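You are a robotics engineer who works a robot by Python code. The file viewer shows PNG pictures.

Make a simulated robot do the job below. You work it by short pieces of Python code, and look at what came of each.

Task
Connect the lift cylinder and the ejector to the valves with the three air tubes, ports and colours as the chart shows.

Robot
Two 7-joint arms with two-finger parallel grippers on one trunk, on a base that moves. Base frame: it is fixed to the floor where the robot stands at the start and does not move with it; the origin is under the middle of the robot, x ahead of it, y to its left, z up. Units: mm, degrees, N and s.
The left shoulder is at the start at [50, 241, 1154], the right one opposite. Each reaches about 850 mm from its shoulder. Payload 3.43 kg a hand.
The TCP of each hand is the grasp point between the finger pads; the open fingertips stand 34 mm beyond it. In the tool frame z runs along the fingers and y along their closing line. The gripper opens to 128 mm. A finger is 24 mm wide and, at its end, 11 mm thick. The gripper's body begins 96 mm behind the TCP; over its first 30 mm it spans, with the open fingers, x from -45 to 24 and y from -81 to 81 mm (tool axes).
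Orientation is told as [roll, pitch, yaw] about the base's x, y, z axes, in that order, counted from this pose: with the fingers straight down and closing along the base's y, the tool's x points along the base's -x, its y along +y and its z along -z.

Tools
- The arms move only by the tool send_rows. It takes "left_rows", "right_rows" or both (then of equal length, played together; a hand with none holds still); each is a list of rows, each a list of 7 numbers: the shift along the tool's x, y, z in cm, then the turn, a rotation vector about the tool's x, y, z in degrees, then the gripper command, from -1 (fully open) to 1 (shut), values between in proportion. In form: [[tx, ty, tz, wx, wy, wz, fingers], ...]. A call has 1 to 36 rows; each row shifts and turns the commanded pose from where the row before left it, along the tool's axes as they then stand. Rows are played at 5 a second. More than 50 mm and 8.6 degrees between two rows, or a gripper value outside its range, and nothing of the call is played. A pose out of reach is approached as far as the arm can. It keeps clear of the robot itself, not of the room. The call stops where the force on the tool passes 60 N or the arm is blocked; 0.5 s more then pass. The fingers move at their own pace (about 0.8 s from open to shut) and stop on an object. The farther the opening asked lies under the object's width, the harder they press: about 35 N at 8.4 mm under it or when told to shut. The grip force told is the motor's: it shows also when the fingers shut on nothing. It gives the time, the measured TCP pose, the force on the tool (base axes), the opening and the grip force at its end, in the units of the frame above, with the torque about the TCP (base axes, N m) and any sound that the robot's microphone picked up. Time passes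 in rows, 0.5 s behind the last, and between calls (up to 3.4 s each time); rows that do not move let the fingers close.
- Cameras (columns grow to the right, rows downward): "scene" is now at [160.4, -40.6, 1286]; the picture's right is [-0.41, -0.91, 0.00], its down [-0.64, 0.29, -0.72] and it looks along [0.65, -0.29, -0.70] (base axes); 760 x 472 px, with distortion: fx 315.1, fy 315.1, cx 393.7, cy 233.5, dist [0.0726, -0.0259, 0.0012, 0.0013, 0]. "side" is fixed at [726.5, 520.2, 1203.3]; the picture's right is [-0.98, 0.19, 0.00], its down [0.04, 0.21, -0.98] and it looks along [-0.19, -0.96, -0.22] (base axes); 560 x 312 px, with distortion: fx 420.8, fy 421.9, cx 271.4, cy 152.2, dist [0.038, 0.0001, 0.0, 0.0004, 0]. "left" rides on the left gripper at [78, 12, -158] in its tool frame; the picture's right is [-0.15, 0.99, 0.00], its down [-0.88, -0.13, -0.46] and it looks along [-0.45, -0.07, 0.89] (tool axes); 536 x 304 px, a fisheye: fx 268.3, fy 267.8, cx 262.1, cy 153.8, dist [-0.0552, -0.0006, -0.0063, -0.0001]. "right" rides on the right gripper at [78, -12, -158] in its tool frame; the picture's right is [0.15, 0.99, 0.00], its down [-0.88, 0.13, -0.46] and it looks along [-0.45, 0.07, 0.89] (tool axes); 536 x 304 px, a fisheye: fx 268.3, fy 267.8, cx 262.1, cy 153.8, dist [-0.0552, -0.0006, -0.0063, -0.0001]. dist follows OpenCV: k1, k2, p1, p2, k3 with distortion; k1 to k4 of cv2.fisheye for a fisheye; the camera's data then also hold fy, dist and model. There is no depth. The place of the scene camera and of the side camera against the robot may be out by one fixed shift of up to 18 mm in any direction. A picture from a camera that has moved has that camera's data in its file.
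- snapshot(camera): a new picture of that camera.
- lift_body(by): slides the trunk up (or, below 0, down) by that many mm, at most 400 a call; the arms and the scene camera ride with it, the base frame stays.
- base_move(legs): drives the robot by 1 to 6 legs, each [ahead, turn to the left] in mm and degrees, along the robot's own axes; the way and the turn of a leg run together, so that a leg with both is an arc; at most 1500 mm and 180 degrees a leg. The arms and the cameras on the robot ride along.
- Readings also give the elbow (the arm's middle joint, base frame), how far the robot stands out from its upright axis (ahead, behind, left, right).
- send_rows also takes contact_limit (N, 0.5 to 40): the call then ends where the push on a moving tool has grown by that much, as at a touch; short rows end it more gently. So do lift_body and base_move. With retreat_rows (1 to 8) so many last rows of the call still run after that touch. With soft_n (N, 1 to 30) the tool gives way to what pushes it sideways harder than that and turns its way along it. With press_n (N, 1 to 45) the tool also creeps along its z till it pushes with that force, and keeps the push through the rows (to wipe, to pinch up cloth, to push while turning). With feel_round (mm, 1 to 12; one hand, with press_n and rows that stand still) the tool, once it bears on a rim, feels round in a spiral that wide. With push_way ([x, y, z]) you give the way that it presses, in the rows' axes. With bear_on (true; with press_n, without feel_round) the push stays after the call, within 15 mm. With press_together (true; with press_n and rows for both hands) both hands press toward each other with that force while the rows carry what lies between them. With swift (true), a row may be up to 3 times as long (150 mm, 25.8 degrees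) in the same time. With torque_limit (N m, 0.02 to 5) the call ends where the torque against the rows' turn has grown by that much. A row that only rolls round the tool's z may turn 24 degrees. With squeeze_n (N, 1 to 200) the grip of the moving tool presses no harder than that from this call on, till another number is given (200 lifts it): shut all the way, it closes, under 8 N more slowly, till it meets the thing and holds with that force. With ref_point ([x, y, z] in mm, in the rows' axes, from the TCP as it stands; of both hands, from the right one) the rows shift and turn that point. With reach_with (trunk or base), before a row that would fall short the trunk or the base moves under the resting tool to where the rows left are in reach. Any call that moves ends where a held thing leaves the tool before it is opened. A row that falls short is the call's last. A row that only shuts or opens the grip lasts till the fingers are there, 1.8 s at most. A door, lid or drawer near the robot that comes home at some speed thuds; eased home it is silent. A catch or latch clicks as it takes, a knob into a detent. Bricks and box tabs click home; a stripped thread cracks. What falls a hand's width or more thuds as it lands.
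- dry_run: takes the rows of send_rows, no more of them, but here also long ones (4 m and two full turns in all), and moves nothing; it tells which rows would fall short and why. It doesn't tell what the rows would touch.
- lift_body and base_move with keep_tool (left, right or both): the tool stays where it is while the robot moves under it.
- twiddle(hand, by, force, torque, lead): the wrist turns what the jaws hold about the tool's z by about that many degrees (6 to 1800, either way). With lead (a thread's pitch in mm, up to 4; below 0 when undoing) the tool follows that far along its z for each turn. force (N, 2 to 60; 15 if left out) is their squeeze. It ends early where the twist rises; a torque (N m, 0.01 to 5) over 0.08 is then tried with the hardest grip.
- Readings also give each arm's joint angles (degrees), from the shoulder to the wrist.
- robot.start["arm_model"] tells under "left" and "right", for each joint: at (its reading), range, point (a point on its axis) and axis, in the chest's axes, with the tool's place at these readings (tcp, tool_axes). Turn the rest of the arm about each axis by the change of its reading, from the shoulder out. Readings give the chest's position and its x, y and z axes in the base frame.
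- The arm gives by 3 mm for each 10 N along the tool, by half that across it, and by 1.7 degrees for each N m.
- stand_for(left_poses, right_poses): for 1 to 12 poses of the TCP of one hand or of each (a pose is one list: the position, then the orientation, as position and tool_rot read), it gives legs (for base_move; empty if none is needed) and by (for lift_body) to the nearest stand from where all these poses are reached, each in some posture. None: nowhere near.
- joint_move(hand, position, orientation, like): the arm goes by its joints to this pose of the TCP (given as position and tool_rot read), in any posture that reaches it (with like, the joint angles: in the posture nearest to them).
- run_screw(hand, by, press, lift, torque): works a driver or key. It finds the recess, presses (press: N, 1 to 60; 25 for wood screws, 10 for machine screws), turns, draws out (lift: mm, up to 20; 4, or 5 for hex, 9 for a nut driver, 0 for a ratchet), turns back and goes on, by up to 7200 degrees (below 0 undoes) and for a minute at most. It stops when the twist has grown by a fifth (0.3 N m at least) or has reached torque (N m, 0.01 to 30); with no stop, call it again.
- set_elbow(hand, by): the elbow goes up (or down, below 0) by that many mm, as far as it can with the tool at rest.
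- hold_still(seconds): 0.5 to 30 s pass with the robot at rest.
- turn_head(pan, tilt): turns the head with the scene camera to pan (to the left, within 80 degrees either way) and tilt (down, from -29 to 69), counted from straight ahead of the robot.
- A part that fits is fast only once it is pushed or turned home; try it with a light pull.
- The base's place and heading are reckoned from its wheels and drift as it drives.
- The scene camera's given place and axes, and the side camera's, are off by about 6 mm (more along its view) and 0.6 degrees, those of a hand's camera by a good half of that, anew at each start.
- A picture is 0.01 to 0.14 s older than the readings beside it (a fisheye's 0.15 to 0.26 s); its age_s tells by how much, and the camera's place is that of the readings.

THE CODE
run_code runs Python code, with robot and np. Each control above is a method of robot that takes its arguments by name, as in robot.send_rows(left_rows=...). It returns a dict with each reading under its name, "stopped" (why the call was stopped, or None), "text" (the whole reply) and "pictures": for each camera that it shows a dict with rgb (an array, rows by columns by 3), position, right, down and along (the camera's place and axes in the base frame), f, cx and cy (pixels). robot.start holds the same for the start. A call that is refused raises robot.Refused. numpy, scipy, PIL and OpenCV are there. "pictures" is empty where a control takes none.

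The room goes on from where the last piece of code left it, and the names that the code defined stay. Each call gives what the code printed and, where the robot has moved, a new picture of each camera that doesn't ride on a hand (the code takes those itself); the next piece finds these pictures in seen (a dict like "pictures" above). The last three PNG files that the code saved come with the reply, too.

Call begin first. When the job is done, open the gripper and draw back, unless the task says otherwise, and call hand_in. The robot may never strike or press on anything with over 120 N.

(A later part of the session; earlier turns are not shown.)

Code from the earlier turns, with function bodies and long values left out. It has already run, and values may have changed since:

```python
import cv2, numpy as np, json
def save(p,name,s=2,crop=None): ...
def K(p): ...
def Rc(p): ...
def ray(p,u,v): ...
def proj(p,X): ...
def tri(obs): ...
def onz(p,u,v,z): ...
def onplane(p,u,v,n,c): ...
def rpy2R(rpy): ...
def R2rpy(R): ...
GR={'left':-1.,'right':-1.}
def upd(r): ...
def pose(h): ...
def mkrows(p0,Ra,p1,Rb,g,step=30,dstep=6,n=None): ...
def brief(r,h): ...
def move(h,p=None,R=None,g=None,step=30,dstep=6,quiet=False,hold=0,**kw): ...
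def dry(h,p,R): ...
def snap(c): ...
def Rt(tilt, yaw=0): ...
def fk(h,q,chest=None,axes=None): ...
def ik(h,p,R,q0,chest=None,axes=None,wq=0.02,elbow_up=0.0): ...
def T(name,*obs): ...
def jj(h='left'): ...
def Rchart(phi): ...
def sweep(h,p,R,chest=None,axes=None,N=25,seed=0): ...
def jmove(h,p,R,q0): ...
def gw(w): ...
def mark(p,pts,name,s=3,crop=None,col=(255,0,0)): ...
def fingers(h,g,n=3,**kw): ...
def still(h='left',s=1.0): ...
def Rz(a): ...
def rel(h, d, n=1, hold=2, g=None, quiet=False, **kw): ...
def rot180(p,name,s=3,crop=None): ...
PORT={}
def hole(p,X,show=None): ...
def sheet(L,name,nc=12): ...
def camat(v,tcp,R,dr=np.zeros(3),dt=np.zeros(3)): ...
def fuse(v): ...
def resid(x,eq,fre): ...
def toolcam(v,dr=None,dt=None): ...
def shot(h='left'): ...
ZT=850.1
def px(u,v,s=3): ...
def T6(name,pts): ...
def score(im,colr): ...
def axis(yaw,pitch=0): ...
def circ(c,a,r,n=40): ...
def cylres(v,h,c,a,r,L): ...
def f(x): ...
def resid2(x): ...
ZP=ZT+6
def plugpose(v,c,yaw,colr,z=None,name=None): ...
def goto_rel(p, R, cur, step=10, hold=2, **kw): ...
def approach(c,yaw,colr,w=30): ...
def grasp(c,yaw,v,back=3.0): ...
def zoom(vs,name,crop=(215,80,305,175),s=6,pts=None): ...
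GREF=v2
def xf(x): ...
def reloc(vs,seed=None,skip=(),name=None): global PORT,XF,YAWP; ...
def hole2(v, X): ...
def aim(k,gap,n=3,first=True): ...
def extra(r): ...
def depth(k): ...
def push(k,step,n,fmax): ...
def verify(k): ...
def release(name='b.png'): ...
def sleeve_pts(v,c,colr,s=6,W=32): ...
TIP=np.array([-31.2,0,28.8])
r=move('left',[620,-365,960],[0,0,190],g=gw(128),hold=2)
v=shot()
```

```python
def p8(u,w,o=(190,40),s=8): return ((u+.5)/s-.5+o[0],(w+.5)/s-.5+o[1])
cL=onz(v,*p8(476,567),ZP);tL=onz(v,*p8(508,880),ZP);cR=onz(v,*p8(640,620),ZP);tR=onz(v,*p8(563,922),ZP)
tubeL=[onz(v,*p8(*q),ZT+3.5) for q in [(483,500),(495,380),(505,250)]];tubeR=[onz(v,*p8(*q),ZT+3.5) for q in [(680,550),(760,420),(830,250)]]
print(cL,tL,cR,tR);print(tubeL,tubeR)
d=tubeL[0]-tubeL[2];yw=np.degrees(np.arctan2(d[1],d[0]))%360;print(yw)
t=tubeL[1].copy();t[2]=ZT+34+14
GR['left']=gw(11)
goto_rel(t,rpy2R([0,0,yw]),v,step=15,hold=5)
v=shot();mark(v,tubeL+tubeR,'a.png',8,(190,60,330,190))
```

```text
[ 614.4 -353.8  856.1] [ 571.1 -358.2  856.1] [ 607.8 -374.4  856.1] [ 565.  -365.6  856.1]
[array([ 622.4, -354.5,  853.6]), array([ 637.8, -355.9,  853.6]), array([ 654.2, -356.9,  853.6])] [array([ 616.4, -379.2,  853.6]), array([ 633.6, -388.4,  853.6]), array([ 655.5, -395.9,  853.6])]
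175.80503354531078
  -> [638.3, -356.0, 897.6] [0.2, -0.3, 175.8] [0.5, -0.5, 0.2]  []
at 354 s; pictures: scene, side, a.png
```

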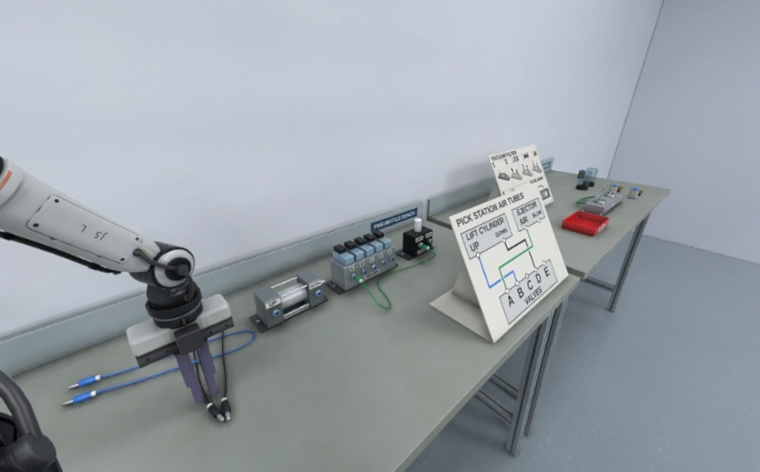

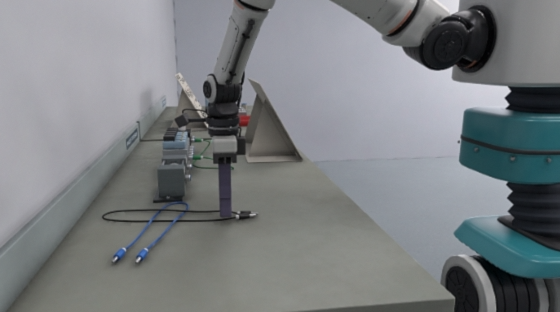

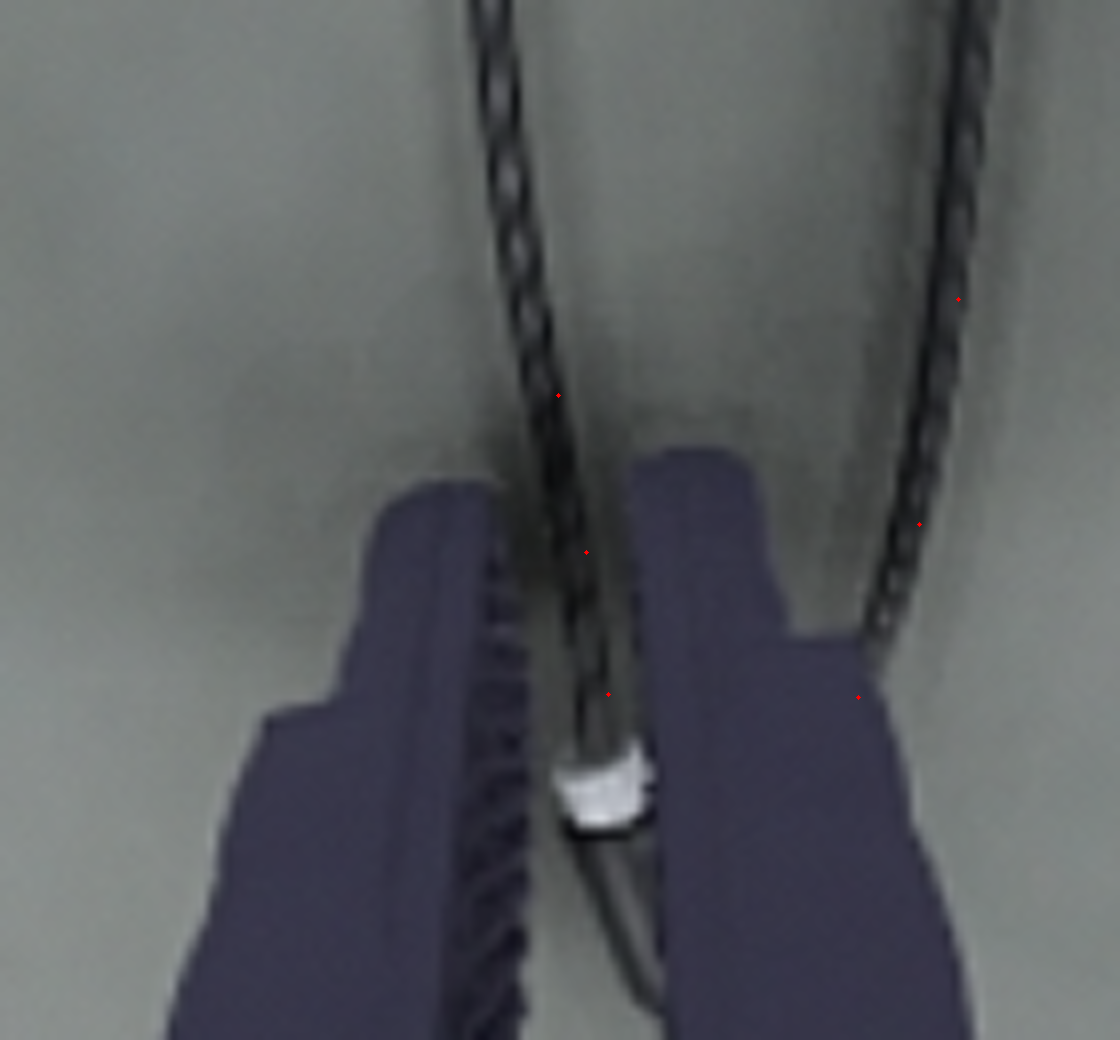

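```python
def touchdown(up=0.6,n=9):
    for i in range(n):
        r=rel('left',[0,0,-0.7],hold=3,quiet=True);fz=r['left_mean force'][2]
        if fz>0.9: break
    print('touch',r['left_position'],r['left_mean force'])
    rel('left',[0,0,max(fz,0)/3.3+up],hold=1,quiet=True)
t=v['tcp']+[-2,0.8,0];t[2]=ZT+36.5
goto_rel(t,v['R'],v,step=4,contact_limit=4)
touchdown()
r=rel('left',[0,55,0],n=12,contact_limit=5)
r=rel('left',[0,0,30],n=3)
r=move('left',[600,-365,935],[0,0,175],g=gw(80),hold=3)
v=shot();save(v,'b.png',8,(170,40,330,170))
```

```text
-> [637.0, -354.9, 885.5] [0.3, -0.4, 175.7] [-0.1, 0.2, 0.7]  []
touch [636.2, -355.0, 883.7] [1.46, 0.63, 2.28]
   [635.9, -300.1, 884.2] [0.2, -0.2, 175.8] F [0.7, 0.2, -0.1] T [0.01, -0.04, 0.02] w 11.2  []
   [638.1, -299.5, 915.2] [0.1, -0.2, 175.7] F [0.3, 0.3, 0.8] T [0.0, -0.01, 0.0] w 11.2  []
left t 365.2 pos [601.9, -366.1, 933.3] rot [0.0, 0.0, 174.9] F [-0.5, 0.3, 0.0] T [0.01, 0.04, -0.01] w 79.9 gf 0.0 stop None
    left joints allow a turn about the tool's z of: [250.0, -170.0]
at 365 s; pictures: scene, side, b.png
```

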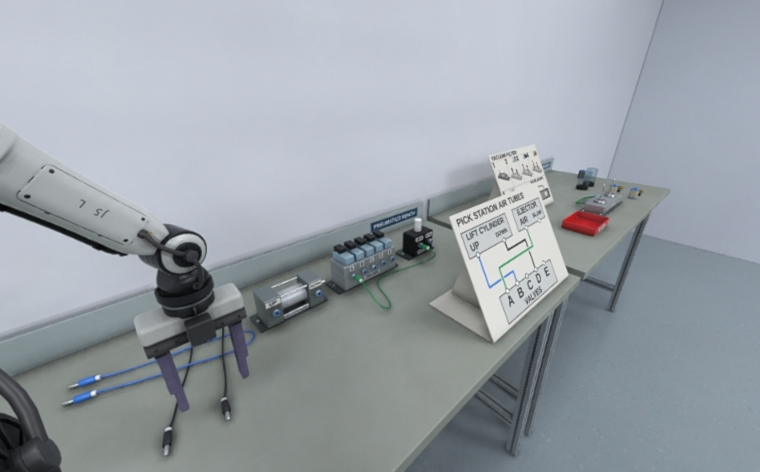

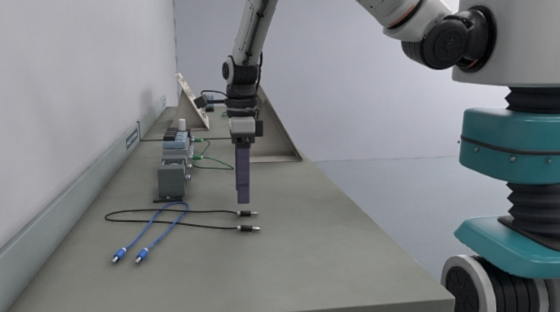

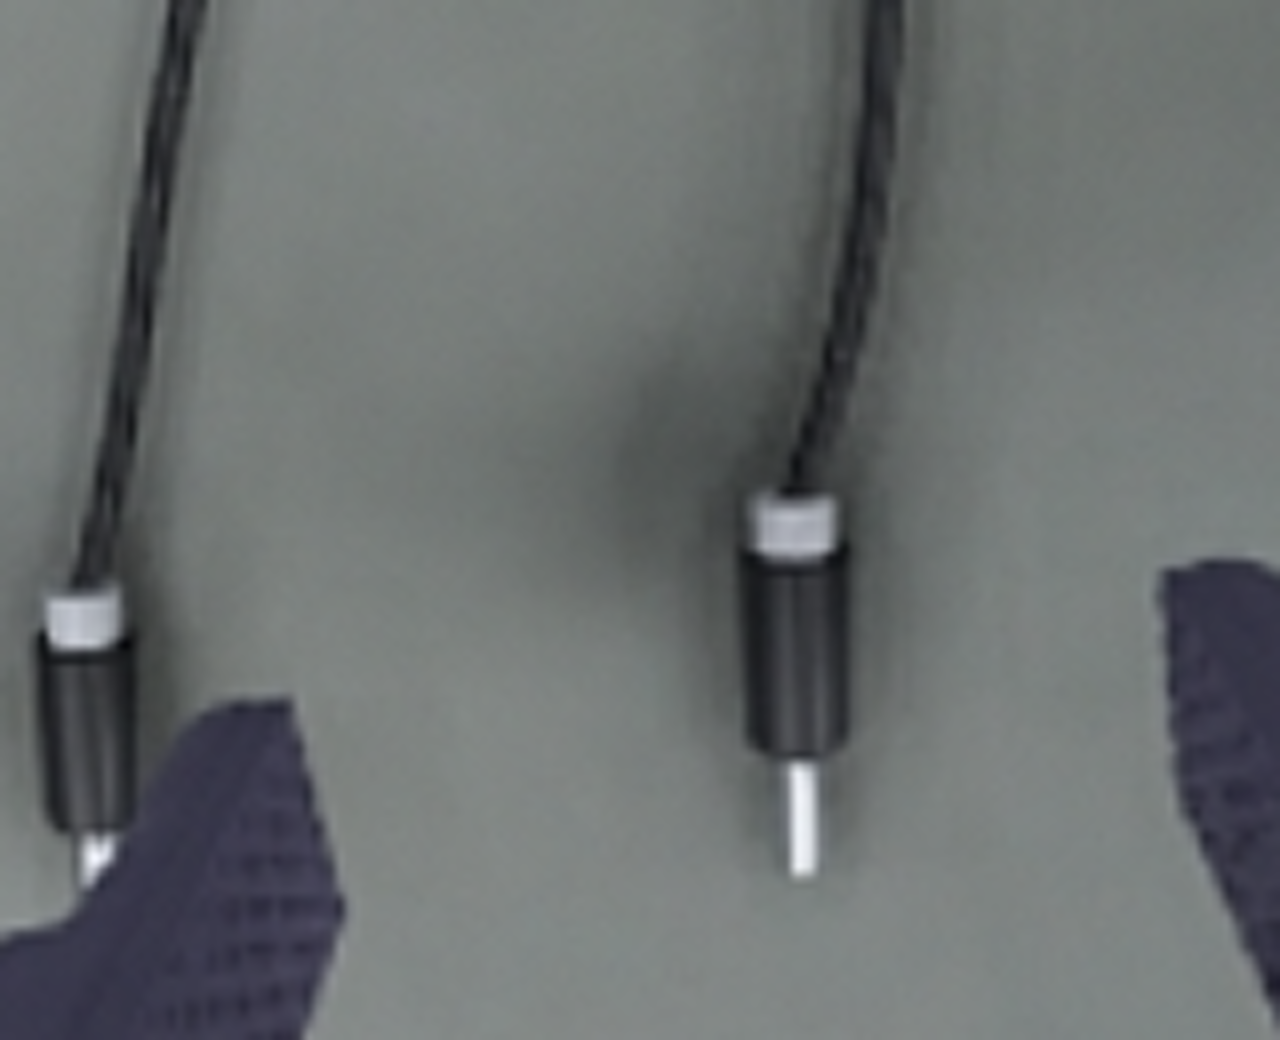

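```python
def manual(v,cpx,tpx,o,s):
    a=onz(v,*p8(*cpx,o,s),ZP+1);b=onz(v,*p8(*tpx,o,s),ZP);yaw=np.degrees(np.arctan2(*(b-a)[1::-1]))%360
    c=a+axis(yaw)*15.0;c[2]=ZP;print('plug',c,'yaw %.1f len %.1f'%(yaw,np.linalg.norm(b-a)));return c,yaw
def hover(c,yaw,v,w=30):
    GR['left']=gw(w)
    goto_rel(c-axis(yaw)*3+[0,0,48],rpy2R([0,0,yaw]),v,step=15,hold=4)
    v=shot();a=axis(yaw);mark(v,[c,c+a*28,c-a*15],'a.png',10,(210,70,310,180));return v
c,yaw=manual(v,(794,527),(803,880),(170,40),8)
v=hover(c,yaw,v)
```

```text
plug [ 593.7 -370.9  856.1] yaw 168.2 len 43.8
  -> [596.0, -371.0, 905.5] [0.2, 0.2, 168.2] [0.4, -1.1, -0.7]  []
at 367 s; pictures: scene, side, a.png
```

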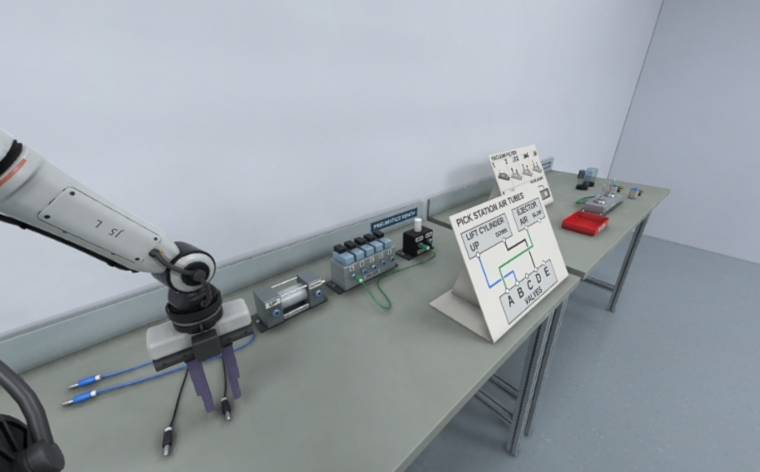

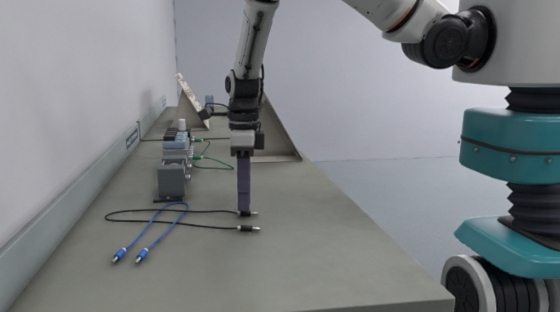

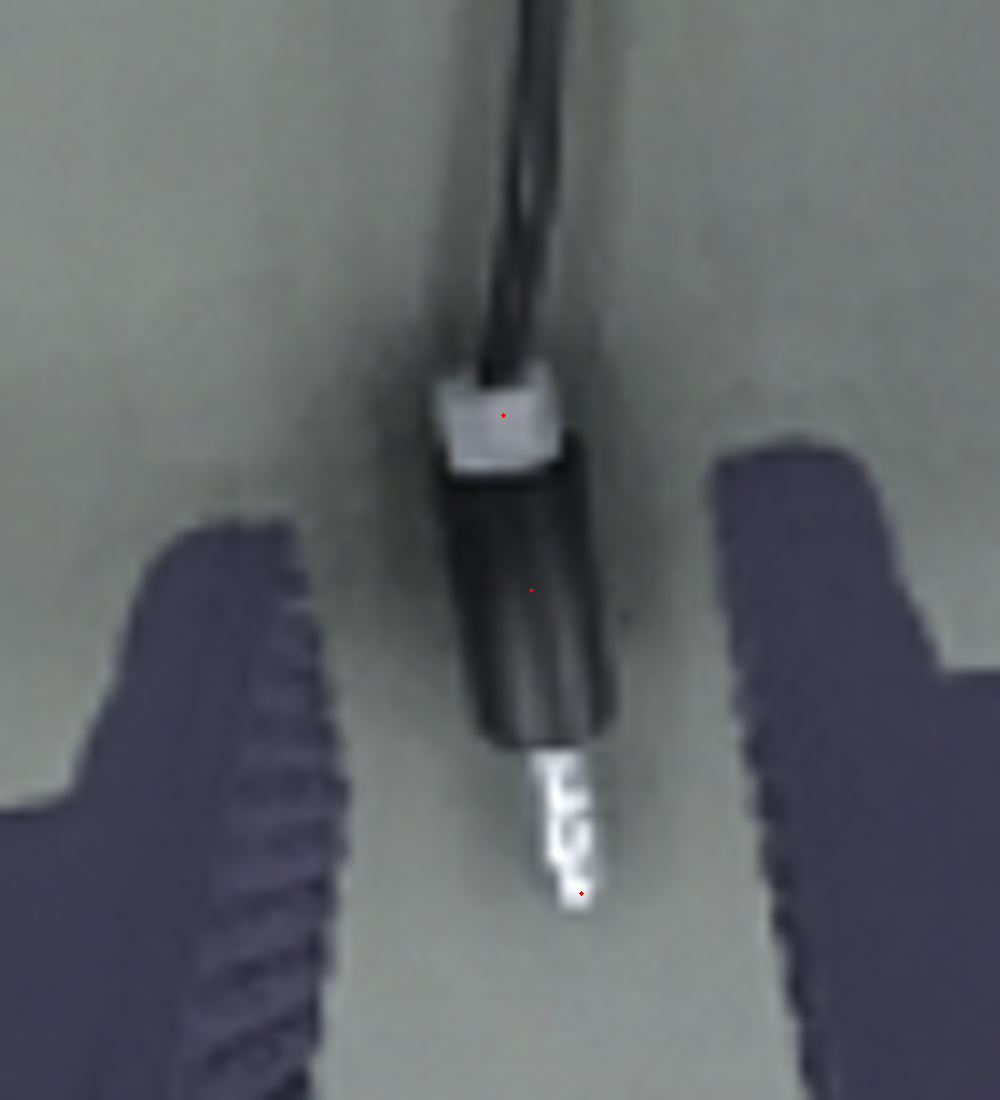

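```python
c,yaw=manual(v,(499,424),(577,908),(210,70),10)
v0,v1=grasp(c,yaw,v,back=3.0)
r=rel('left',[0,0,30],n=3);v2=shot();HREF=v2
zoom([GREF,v0,v2],'b.png',pts=[TIP])
r=move('left',[570,-390,965],[0,0,130],step=15,quiet=True)
r=move('left',[560,-440,970],[0,0,60],step=15,quiet=True)
r=move('left',[570,-500,970],[0,0,-3],step=15);jj()
save(snap('side'),'a.png',5,(60,130,330,290))
```

```text
plug [ 593.4 -370.4  856.1] yaw 168.0 len 44.0
  -> [593.8, -370.7, 885.5] [0.1, 0.3, 168.4] [0.2, 0.5, 0.5]  []
touch [594.2, -371.0, 885.3] [-0.05, 0.11, 2.56]
   [594.3, -371.3, 884.5] [0.1, 0.3, 168.3] F [-0.4, 0.1, 1.2] T [0.02, 0.02, 0.0] w 29.5  []
left t 372.3 pos [594.3, -371.3, 884.5] rot [0.1, 0.3, 168.3] F [-0.9, -1.2, -0.4] T [-0.01, 0.0, 0.02] w 17.5 gf 0.0 stop None
    left joints allow a turn about the tool's z of: [250.0, -200.0]
left t 373.7 pos [594.3, -371.3, 884.5] rot [0.1, 0.1, 168.2] F [0.4, -0.8, 0.4] T [0.0, 0.02, 0.0] w 11.4 gf 35.1 stop None
    left joints allow a turn about the tool's z of: [250.0, -200.0]
   [595.2, -371.2, 913.9] [0.2, 0.2, 168.3] F [0.6, 0.4, -0.4] T [0.05, 0.02, -0.03] w 11.4  []
left t 382.1 pos [572.5, -499.5, 969.2] rot [-0.2, -0.1, -3.0] F [-0.2, 0.1, -0.1] T [0.01, 0.0, 0.0] w 11.4 gf 34.5 stop None
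    left joints allow a turn about the tool's z of: [80.0, -260.0]
   q [21.0, 100.4, -33.9, 99.5, -82.4, 76.0, -86.6] elbow [583.2, -206.0, 1276.5] chest [38.1, -132.6, 1227.4] base [38.7, -133.4, -92.5]
at 382 s; pictures: scene, side, b.png, a.png
```

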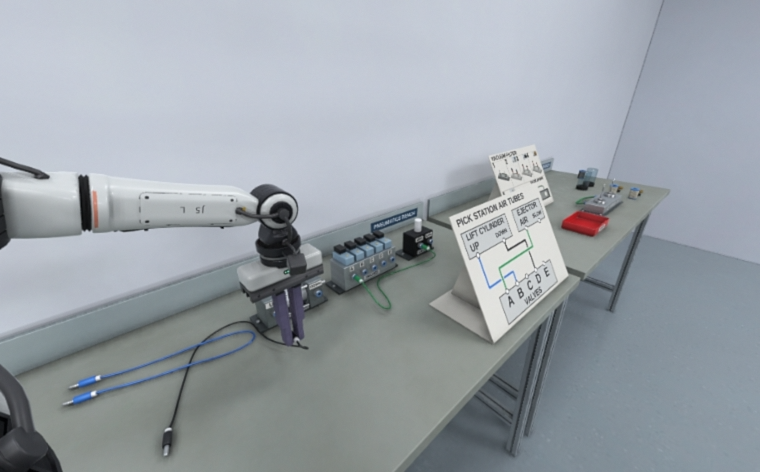

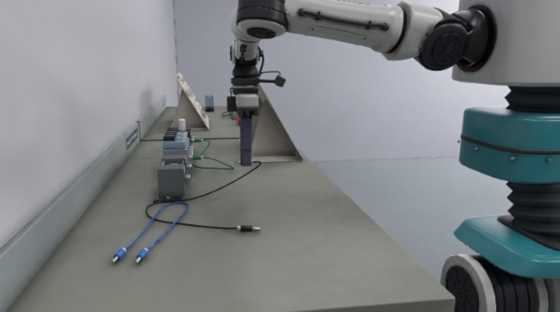

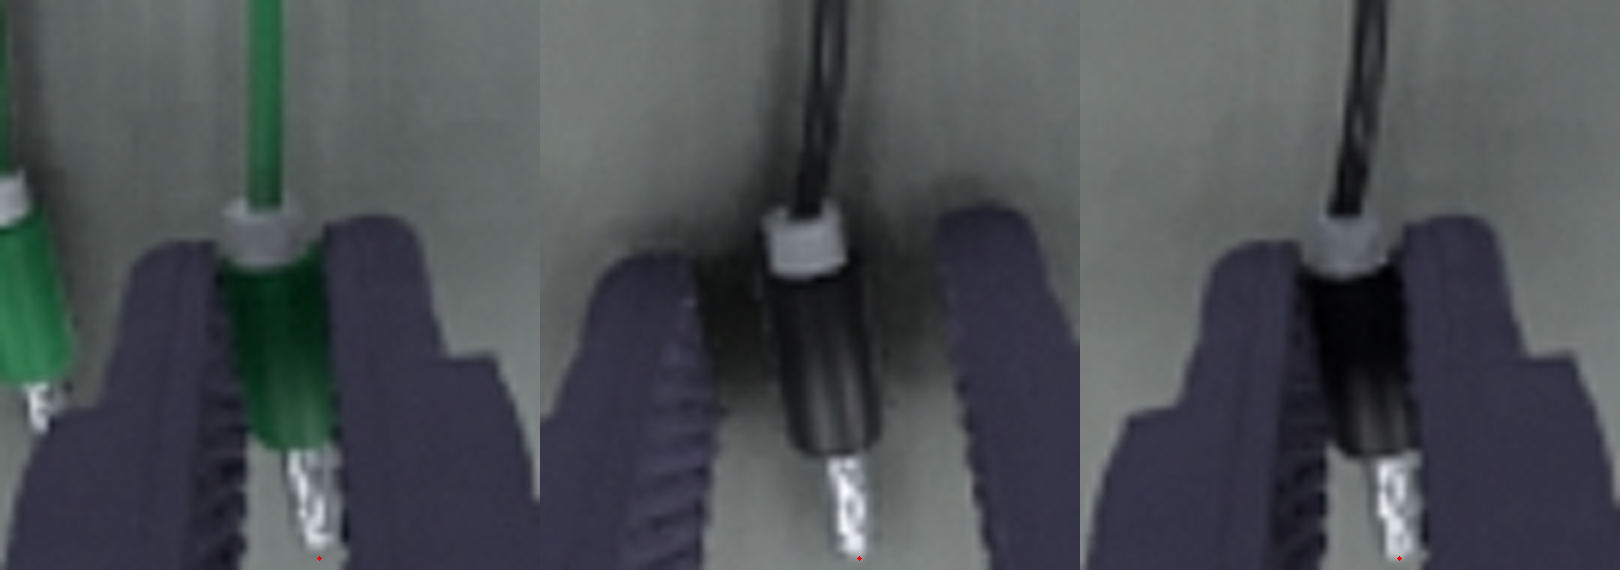

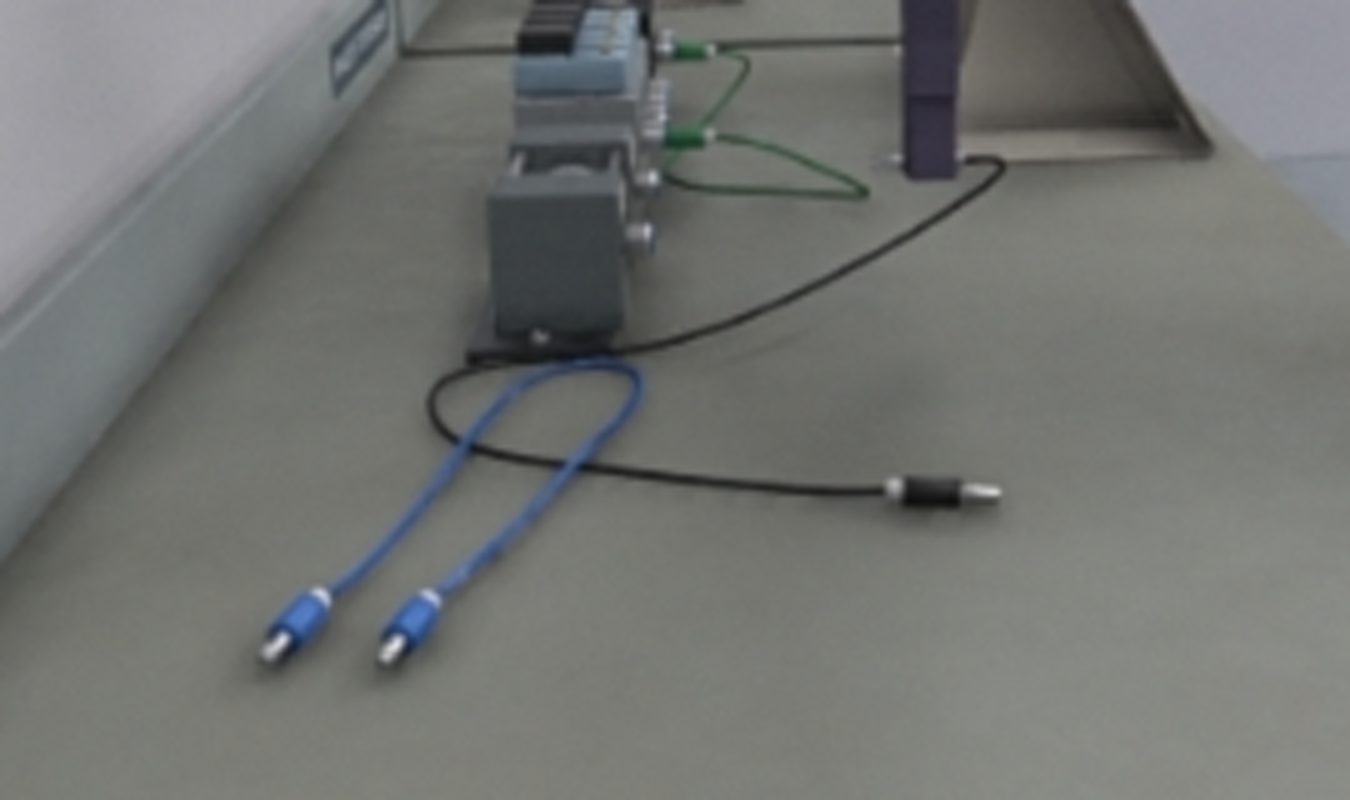

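```python
r=move('left',[480,-540,970],[0,0,-3],step=10,contact_limit=5);jj()
save(snap('side'),'a.png',5,(60,130,330,290))
r=move('left',[490,-640,970],[0,0,-3],step=10,contact_limit=5);jj()
save(snap('side'),'b.png',5,(60,130,330,290))
```

```text
left t 386.7 pos [479.2, -540.0, 969.7] rot [0.1, 0.2, -2.8] F [0.0, -0.3, 0.5] T [0.03, -0.02, 0.0] w 11.4 gf 35.0 stop None
    left joints allow a turn about the tool's z of: [100.0, -240.0]
   q [29.0, 78.2, -25.1, 105.0, -98.6, 97.0, -70.4] elbow [575.5, -258.7, 1173.4] chest [38.0, -132.5, 1227.4] base [38.7, -133.4, -92.5]
left t 391.5 pos [489.0, -639.8, 970.1] rot [0.0, -0.1, -3.0] F [0.8, 0.2, -0.4] T [-0.02, 0.01, 0.0] w 11.4 gf 35.2 stop None
    left joints allow a turn about the tool's z of: [90.0, -260.0]
   q [52.1, 58.6, -36.0, 79.5, -113.0, 105.5, -81.6] elbow [527.9, -348.5, 1132.7] chest [38.2, -132.9, 1225.3] base [38.7, -133.4, -92.5]
at 392 s; pictures: scene, side, a.png, b.png
```

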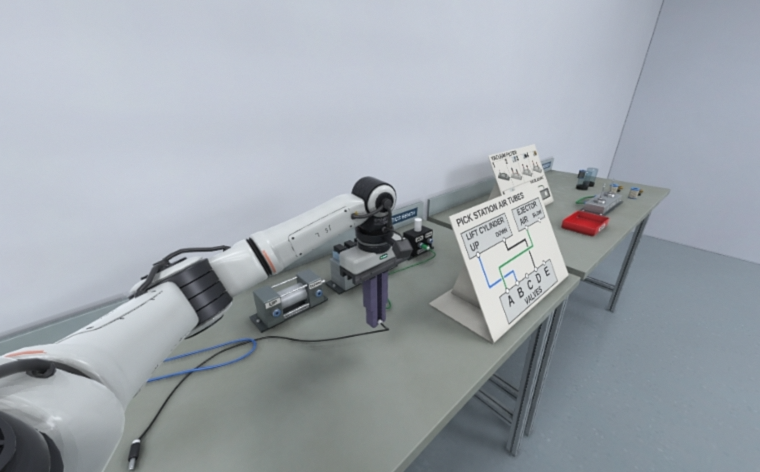

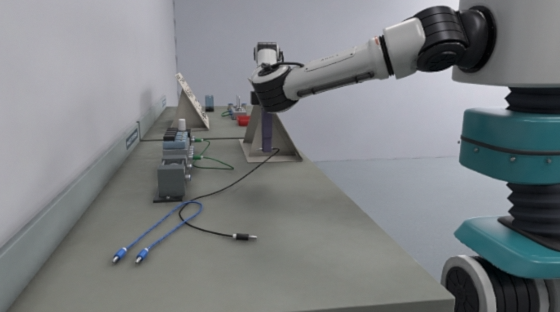

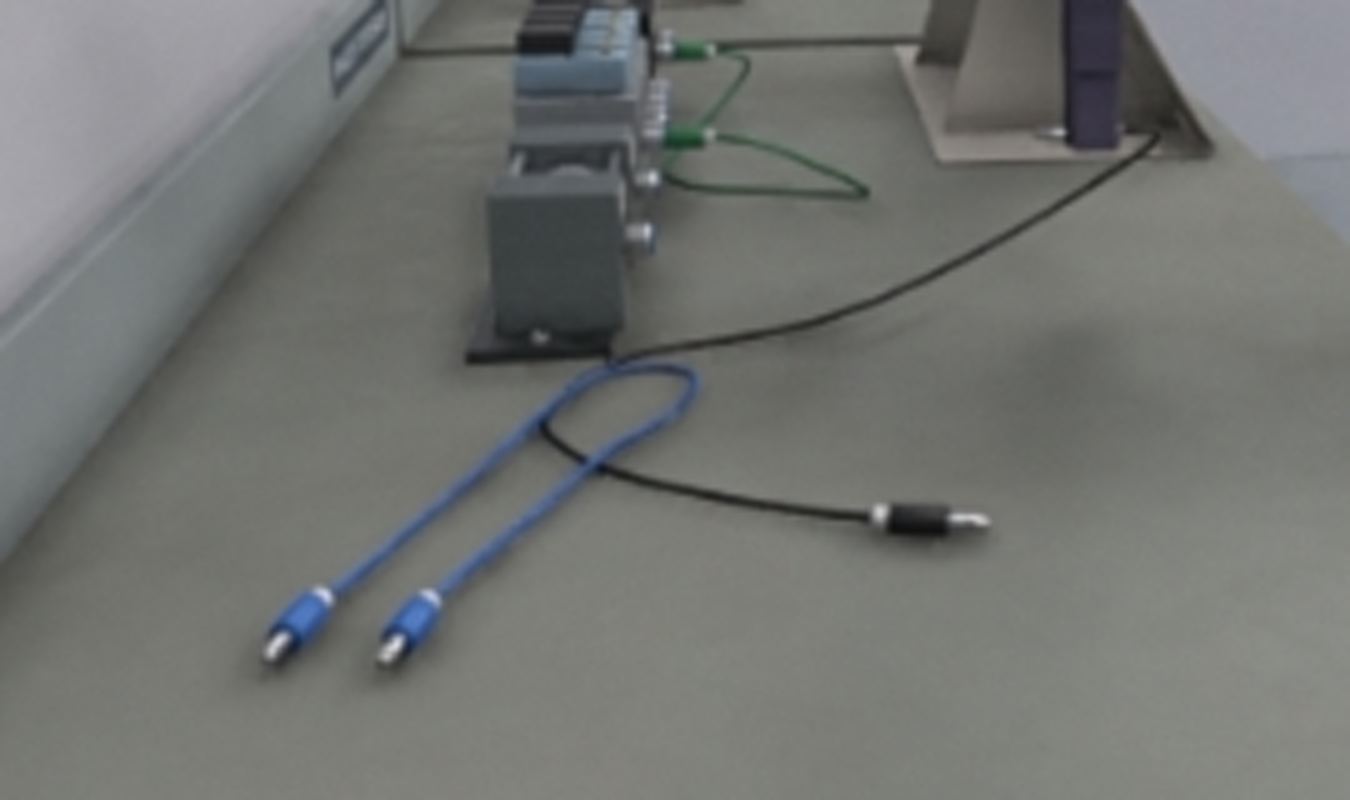

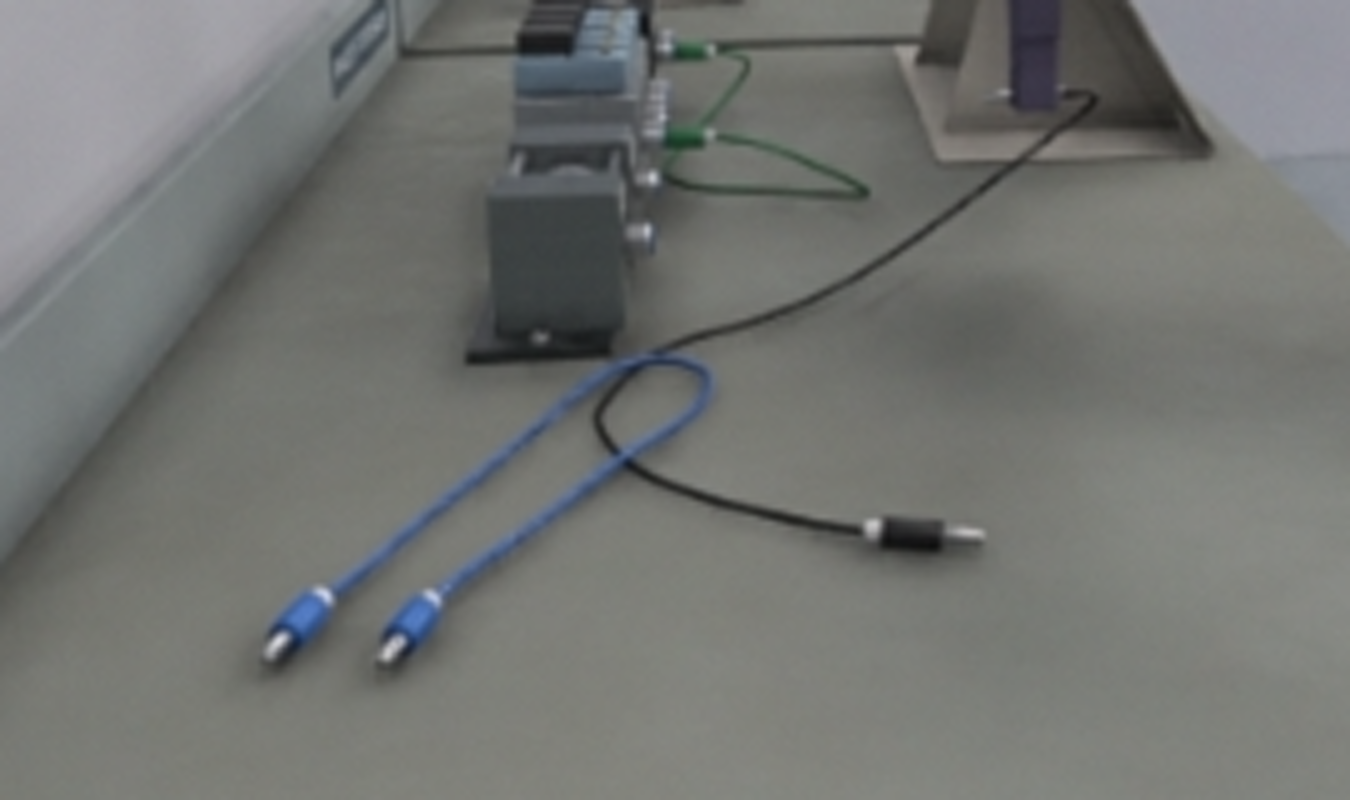

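```python
TIP=np.array([-31.0,0,28.6])
r=move('left',[520,-650,970],[0,0,-3],step=10,quiet=True)
r=move('left',[630,-600,970],[0,0,-3],step=15,quiet=True);jj()
r=upd(robot.set_elbow(hand='left',by=100));jj()
r=upd(robot.base_move(legs=[[280,0]],contact_limit=6));brief(r,'left');jj()
P=PORT['D']
r=move('left',[P[0]-68,P[1],940],[0,0,YAWP],step=15,hold=2);jj()
v=shot();mark(v,list(PORT.values()),'a.png',3)
save(snap('side'),'b.png',5,(60,130,330,290))
```

```text
q [51.6, 68.5, -35.2, 63.6, -110.2, 100.0, -103.6] elbow [559.7, -314.1, 1161.1] chest [38.2, -132.8, 1225.4] base [38.7, -133.4, -92.5]
   q [112.3, 71.9, -127.1, 63.4, -76.7, 79.1, -102.4] elbow [557.4, -312.8, 1258.2] chest [37.2, -132.6, 1227.9] base [38.7, -133.3, -92.5]
left t 404.0 pos [618.1, -872.0, 971.0] rot [0.0, -0.1, -2.8] F [-0.8, -0.8, -0.1] T [0.02, 0.0, 0.01] w 11.4 gf 34.9 stop None
   q [112.2, 72.0, -127.0, 63.4, -76.8, 79.2, -102.4] elbow [550.8, -585.9, 1258.8] chest [27.1, -404.6, 1228.7] base [23.3, -403.4, -92.4]
left t 405.3 pos [623.1, -856.4, 940.5] rot [0.0, 0.0, -3.3] F [-0.6, -0.1, 0.8] T [-0.01, -0.01, 0.0] w 11.4 gf 34.9 stop None
    left joints allow a turn about the tool's z of: [70.0, -270.0]
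   q [109.4, 74.7, -126.5, 66.1, -78.0, 76.0, -102.5] elbow [558.9, -575.0, 1244.6] chest [27.1, -404.0, 1223.7] base [23.3, -403.4, -92.4]
at 405 s; pictures: scene, side, a.png, b.png
```

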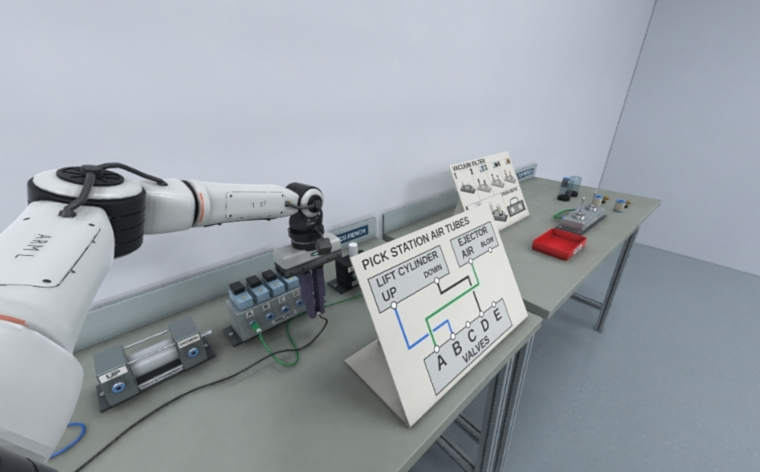

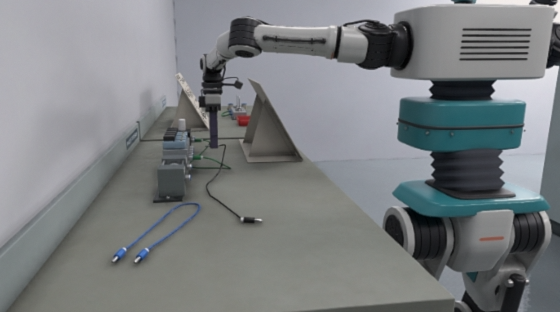

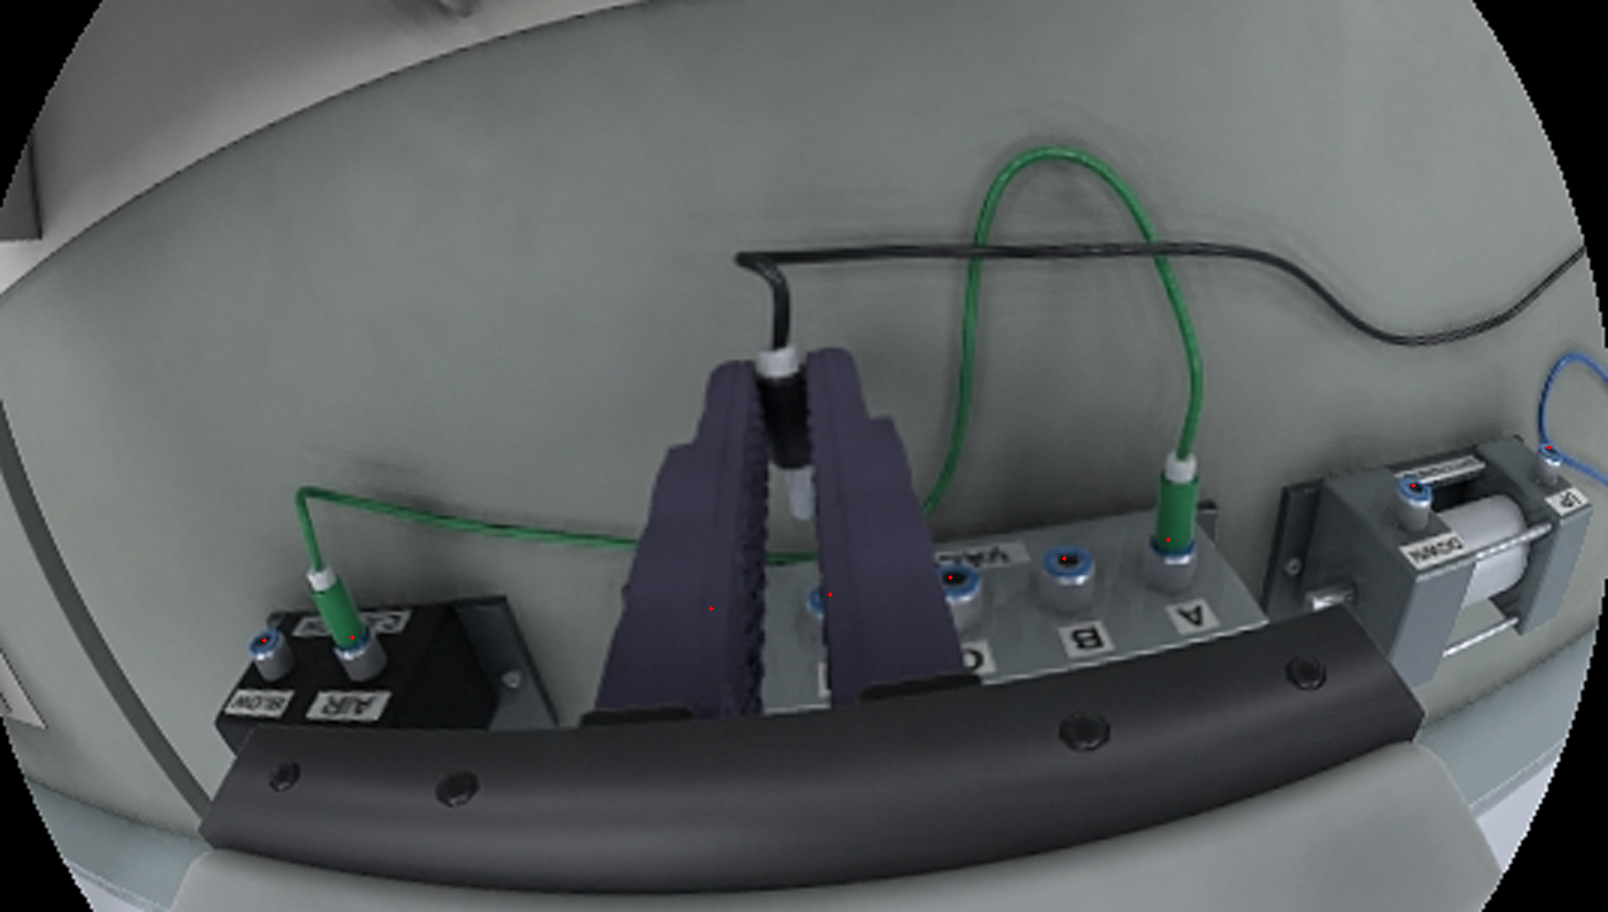

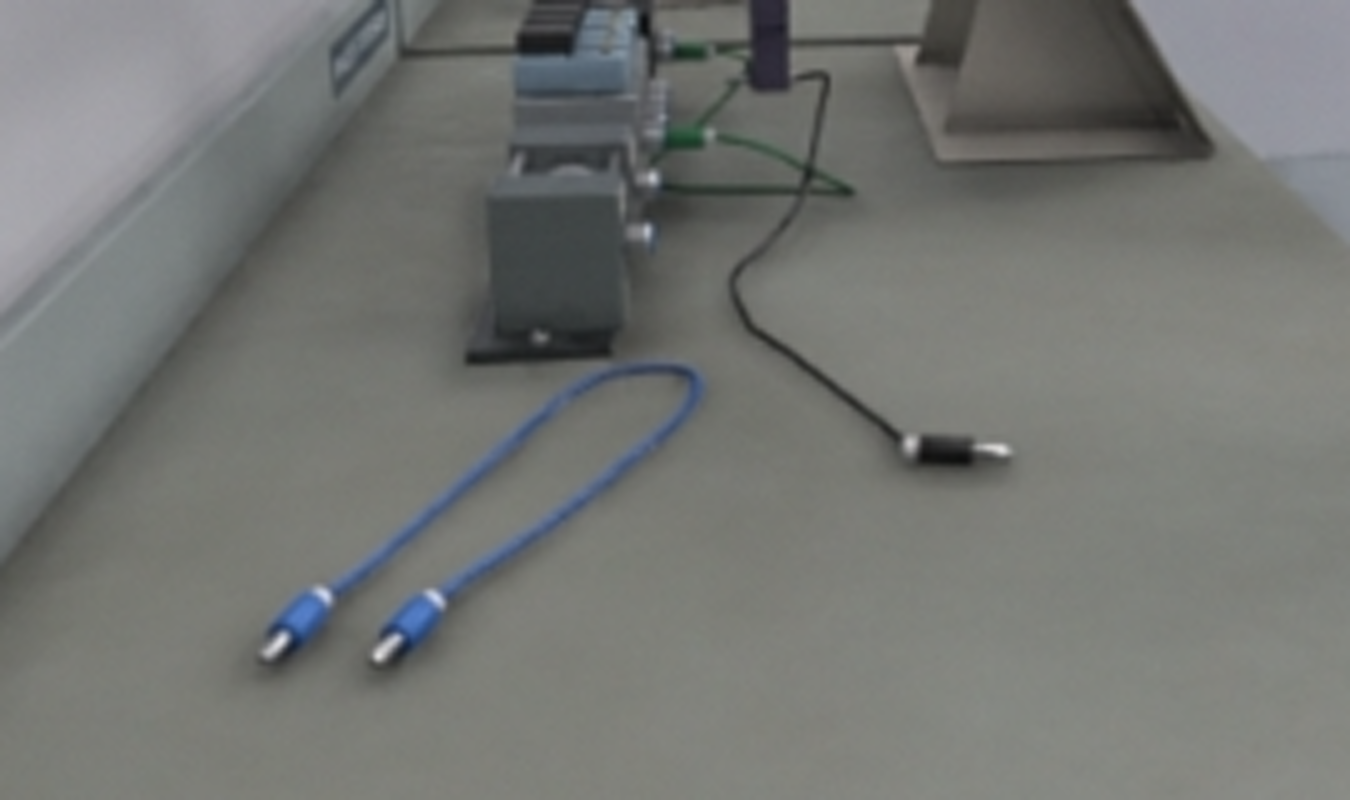

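```python
reloc([v],('B',1068,559),skip=('AIR','A','D','E'))
v=aim('D',7)
save(v,'b.png',5,(130,90,400,240))
r=push('D',2.0,10,7)
```

```text
reloc [-11.35, -10.17, -0.71] yaw -3.26 [('B', [-0.1, -0.2]), ('C', [0.1, -0.0]), ('BLOW', [1.3, -0.1]), ('DOWN', [-0.5, 0.1])]
  -> [650.6, -855.8, 926.4] [0.0, 0.0, -3.2] [0.1, 0.9, -0.3]  []
  hole [ 688.9 -858.   899.8] pred [ 689.4 -856.8  899.8] err along/side/up -0.3 -0.0 0.9 rpy [-0.  -0.  -3.2]
  hole [ 687.7 -858.4  899.8] pred [ 689.4 -856.8  899.8] err along/side/up -0.4 0.1 -0.0 rpy [ 0.  -0.  -3.2]
  hole [ 688.  -857.9  899.8] pred [ 689.4 -856.8  899.8] err along/side/up 0.2 -0.4 0.1 rpy [-0.  -0.  -3.2]
  d [-5.9 -1.6  0.1] F [-0.2 -0.2 -0.2] T [0.02, 0.02, -0.03] w 11.4 []
  d [-3.1 -0.6 -0.2] F [ 0.3 -0.2 -0.3] T [-0.01, -0.03, 0.01] w 11.4 []
  d [-1.3 -1.5 -0.9] F [-0.  -0.3 -0.7] T [-0.04, 0.0, -0.01] w 11.4 []
  d [ 0.  -0.4 -0.2] F [-0.1  0.  -0.1] T [0.0, 0.01, -0.03] w 11.4 []
  d [ 1.9 -1.1 -0.7] F [ 0.2 -0.4 -0.3] T [0.02, -0.05, 0.04] w 11.4 []
  d [ 4.   0.1 -1.4] F [-2.6 -0.3 -1.4] T [-0.01, 0.11, 0.0] w 11.4 []
  d [ 4.  -0.  -1.4] F [-4.1 -0.9 -2.8] T [0.02, 0.18, -0.02] w 11.4 []
  d [ 4.1 -0.6 -1. ] F [-3.1 -1.9 -3.4] T [-0.06, 0.18, -0.03] w 11.4 []
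  d [ 8.4 -0.8 -0.8] F [-3.8 -1.7 -2.4] T [-0.03, 0.15, -0.04] w 11.4 []
  d [ 8.7 -0.7 -1.7] F [-3.4 -2.5 -5. ] T [-0.06, 0.21, -0.08] w 11.4 []
at 419 s; pictures: scene, side, a.png, b.png
```

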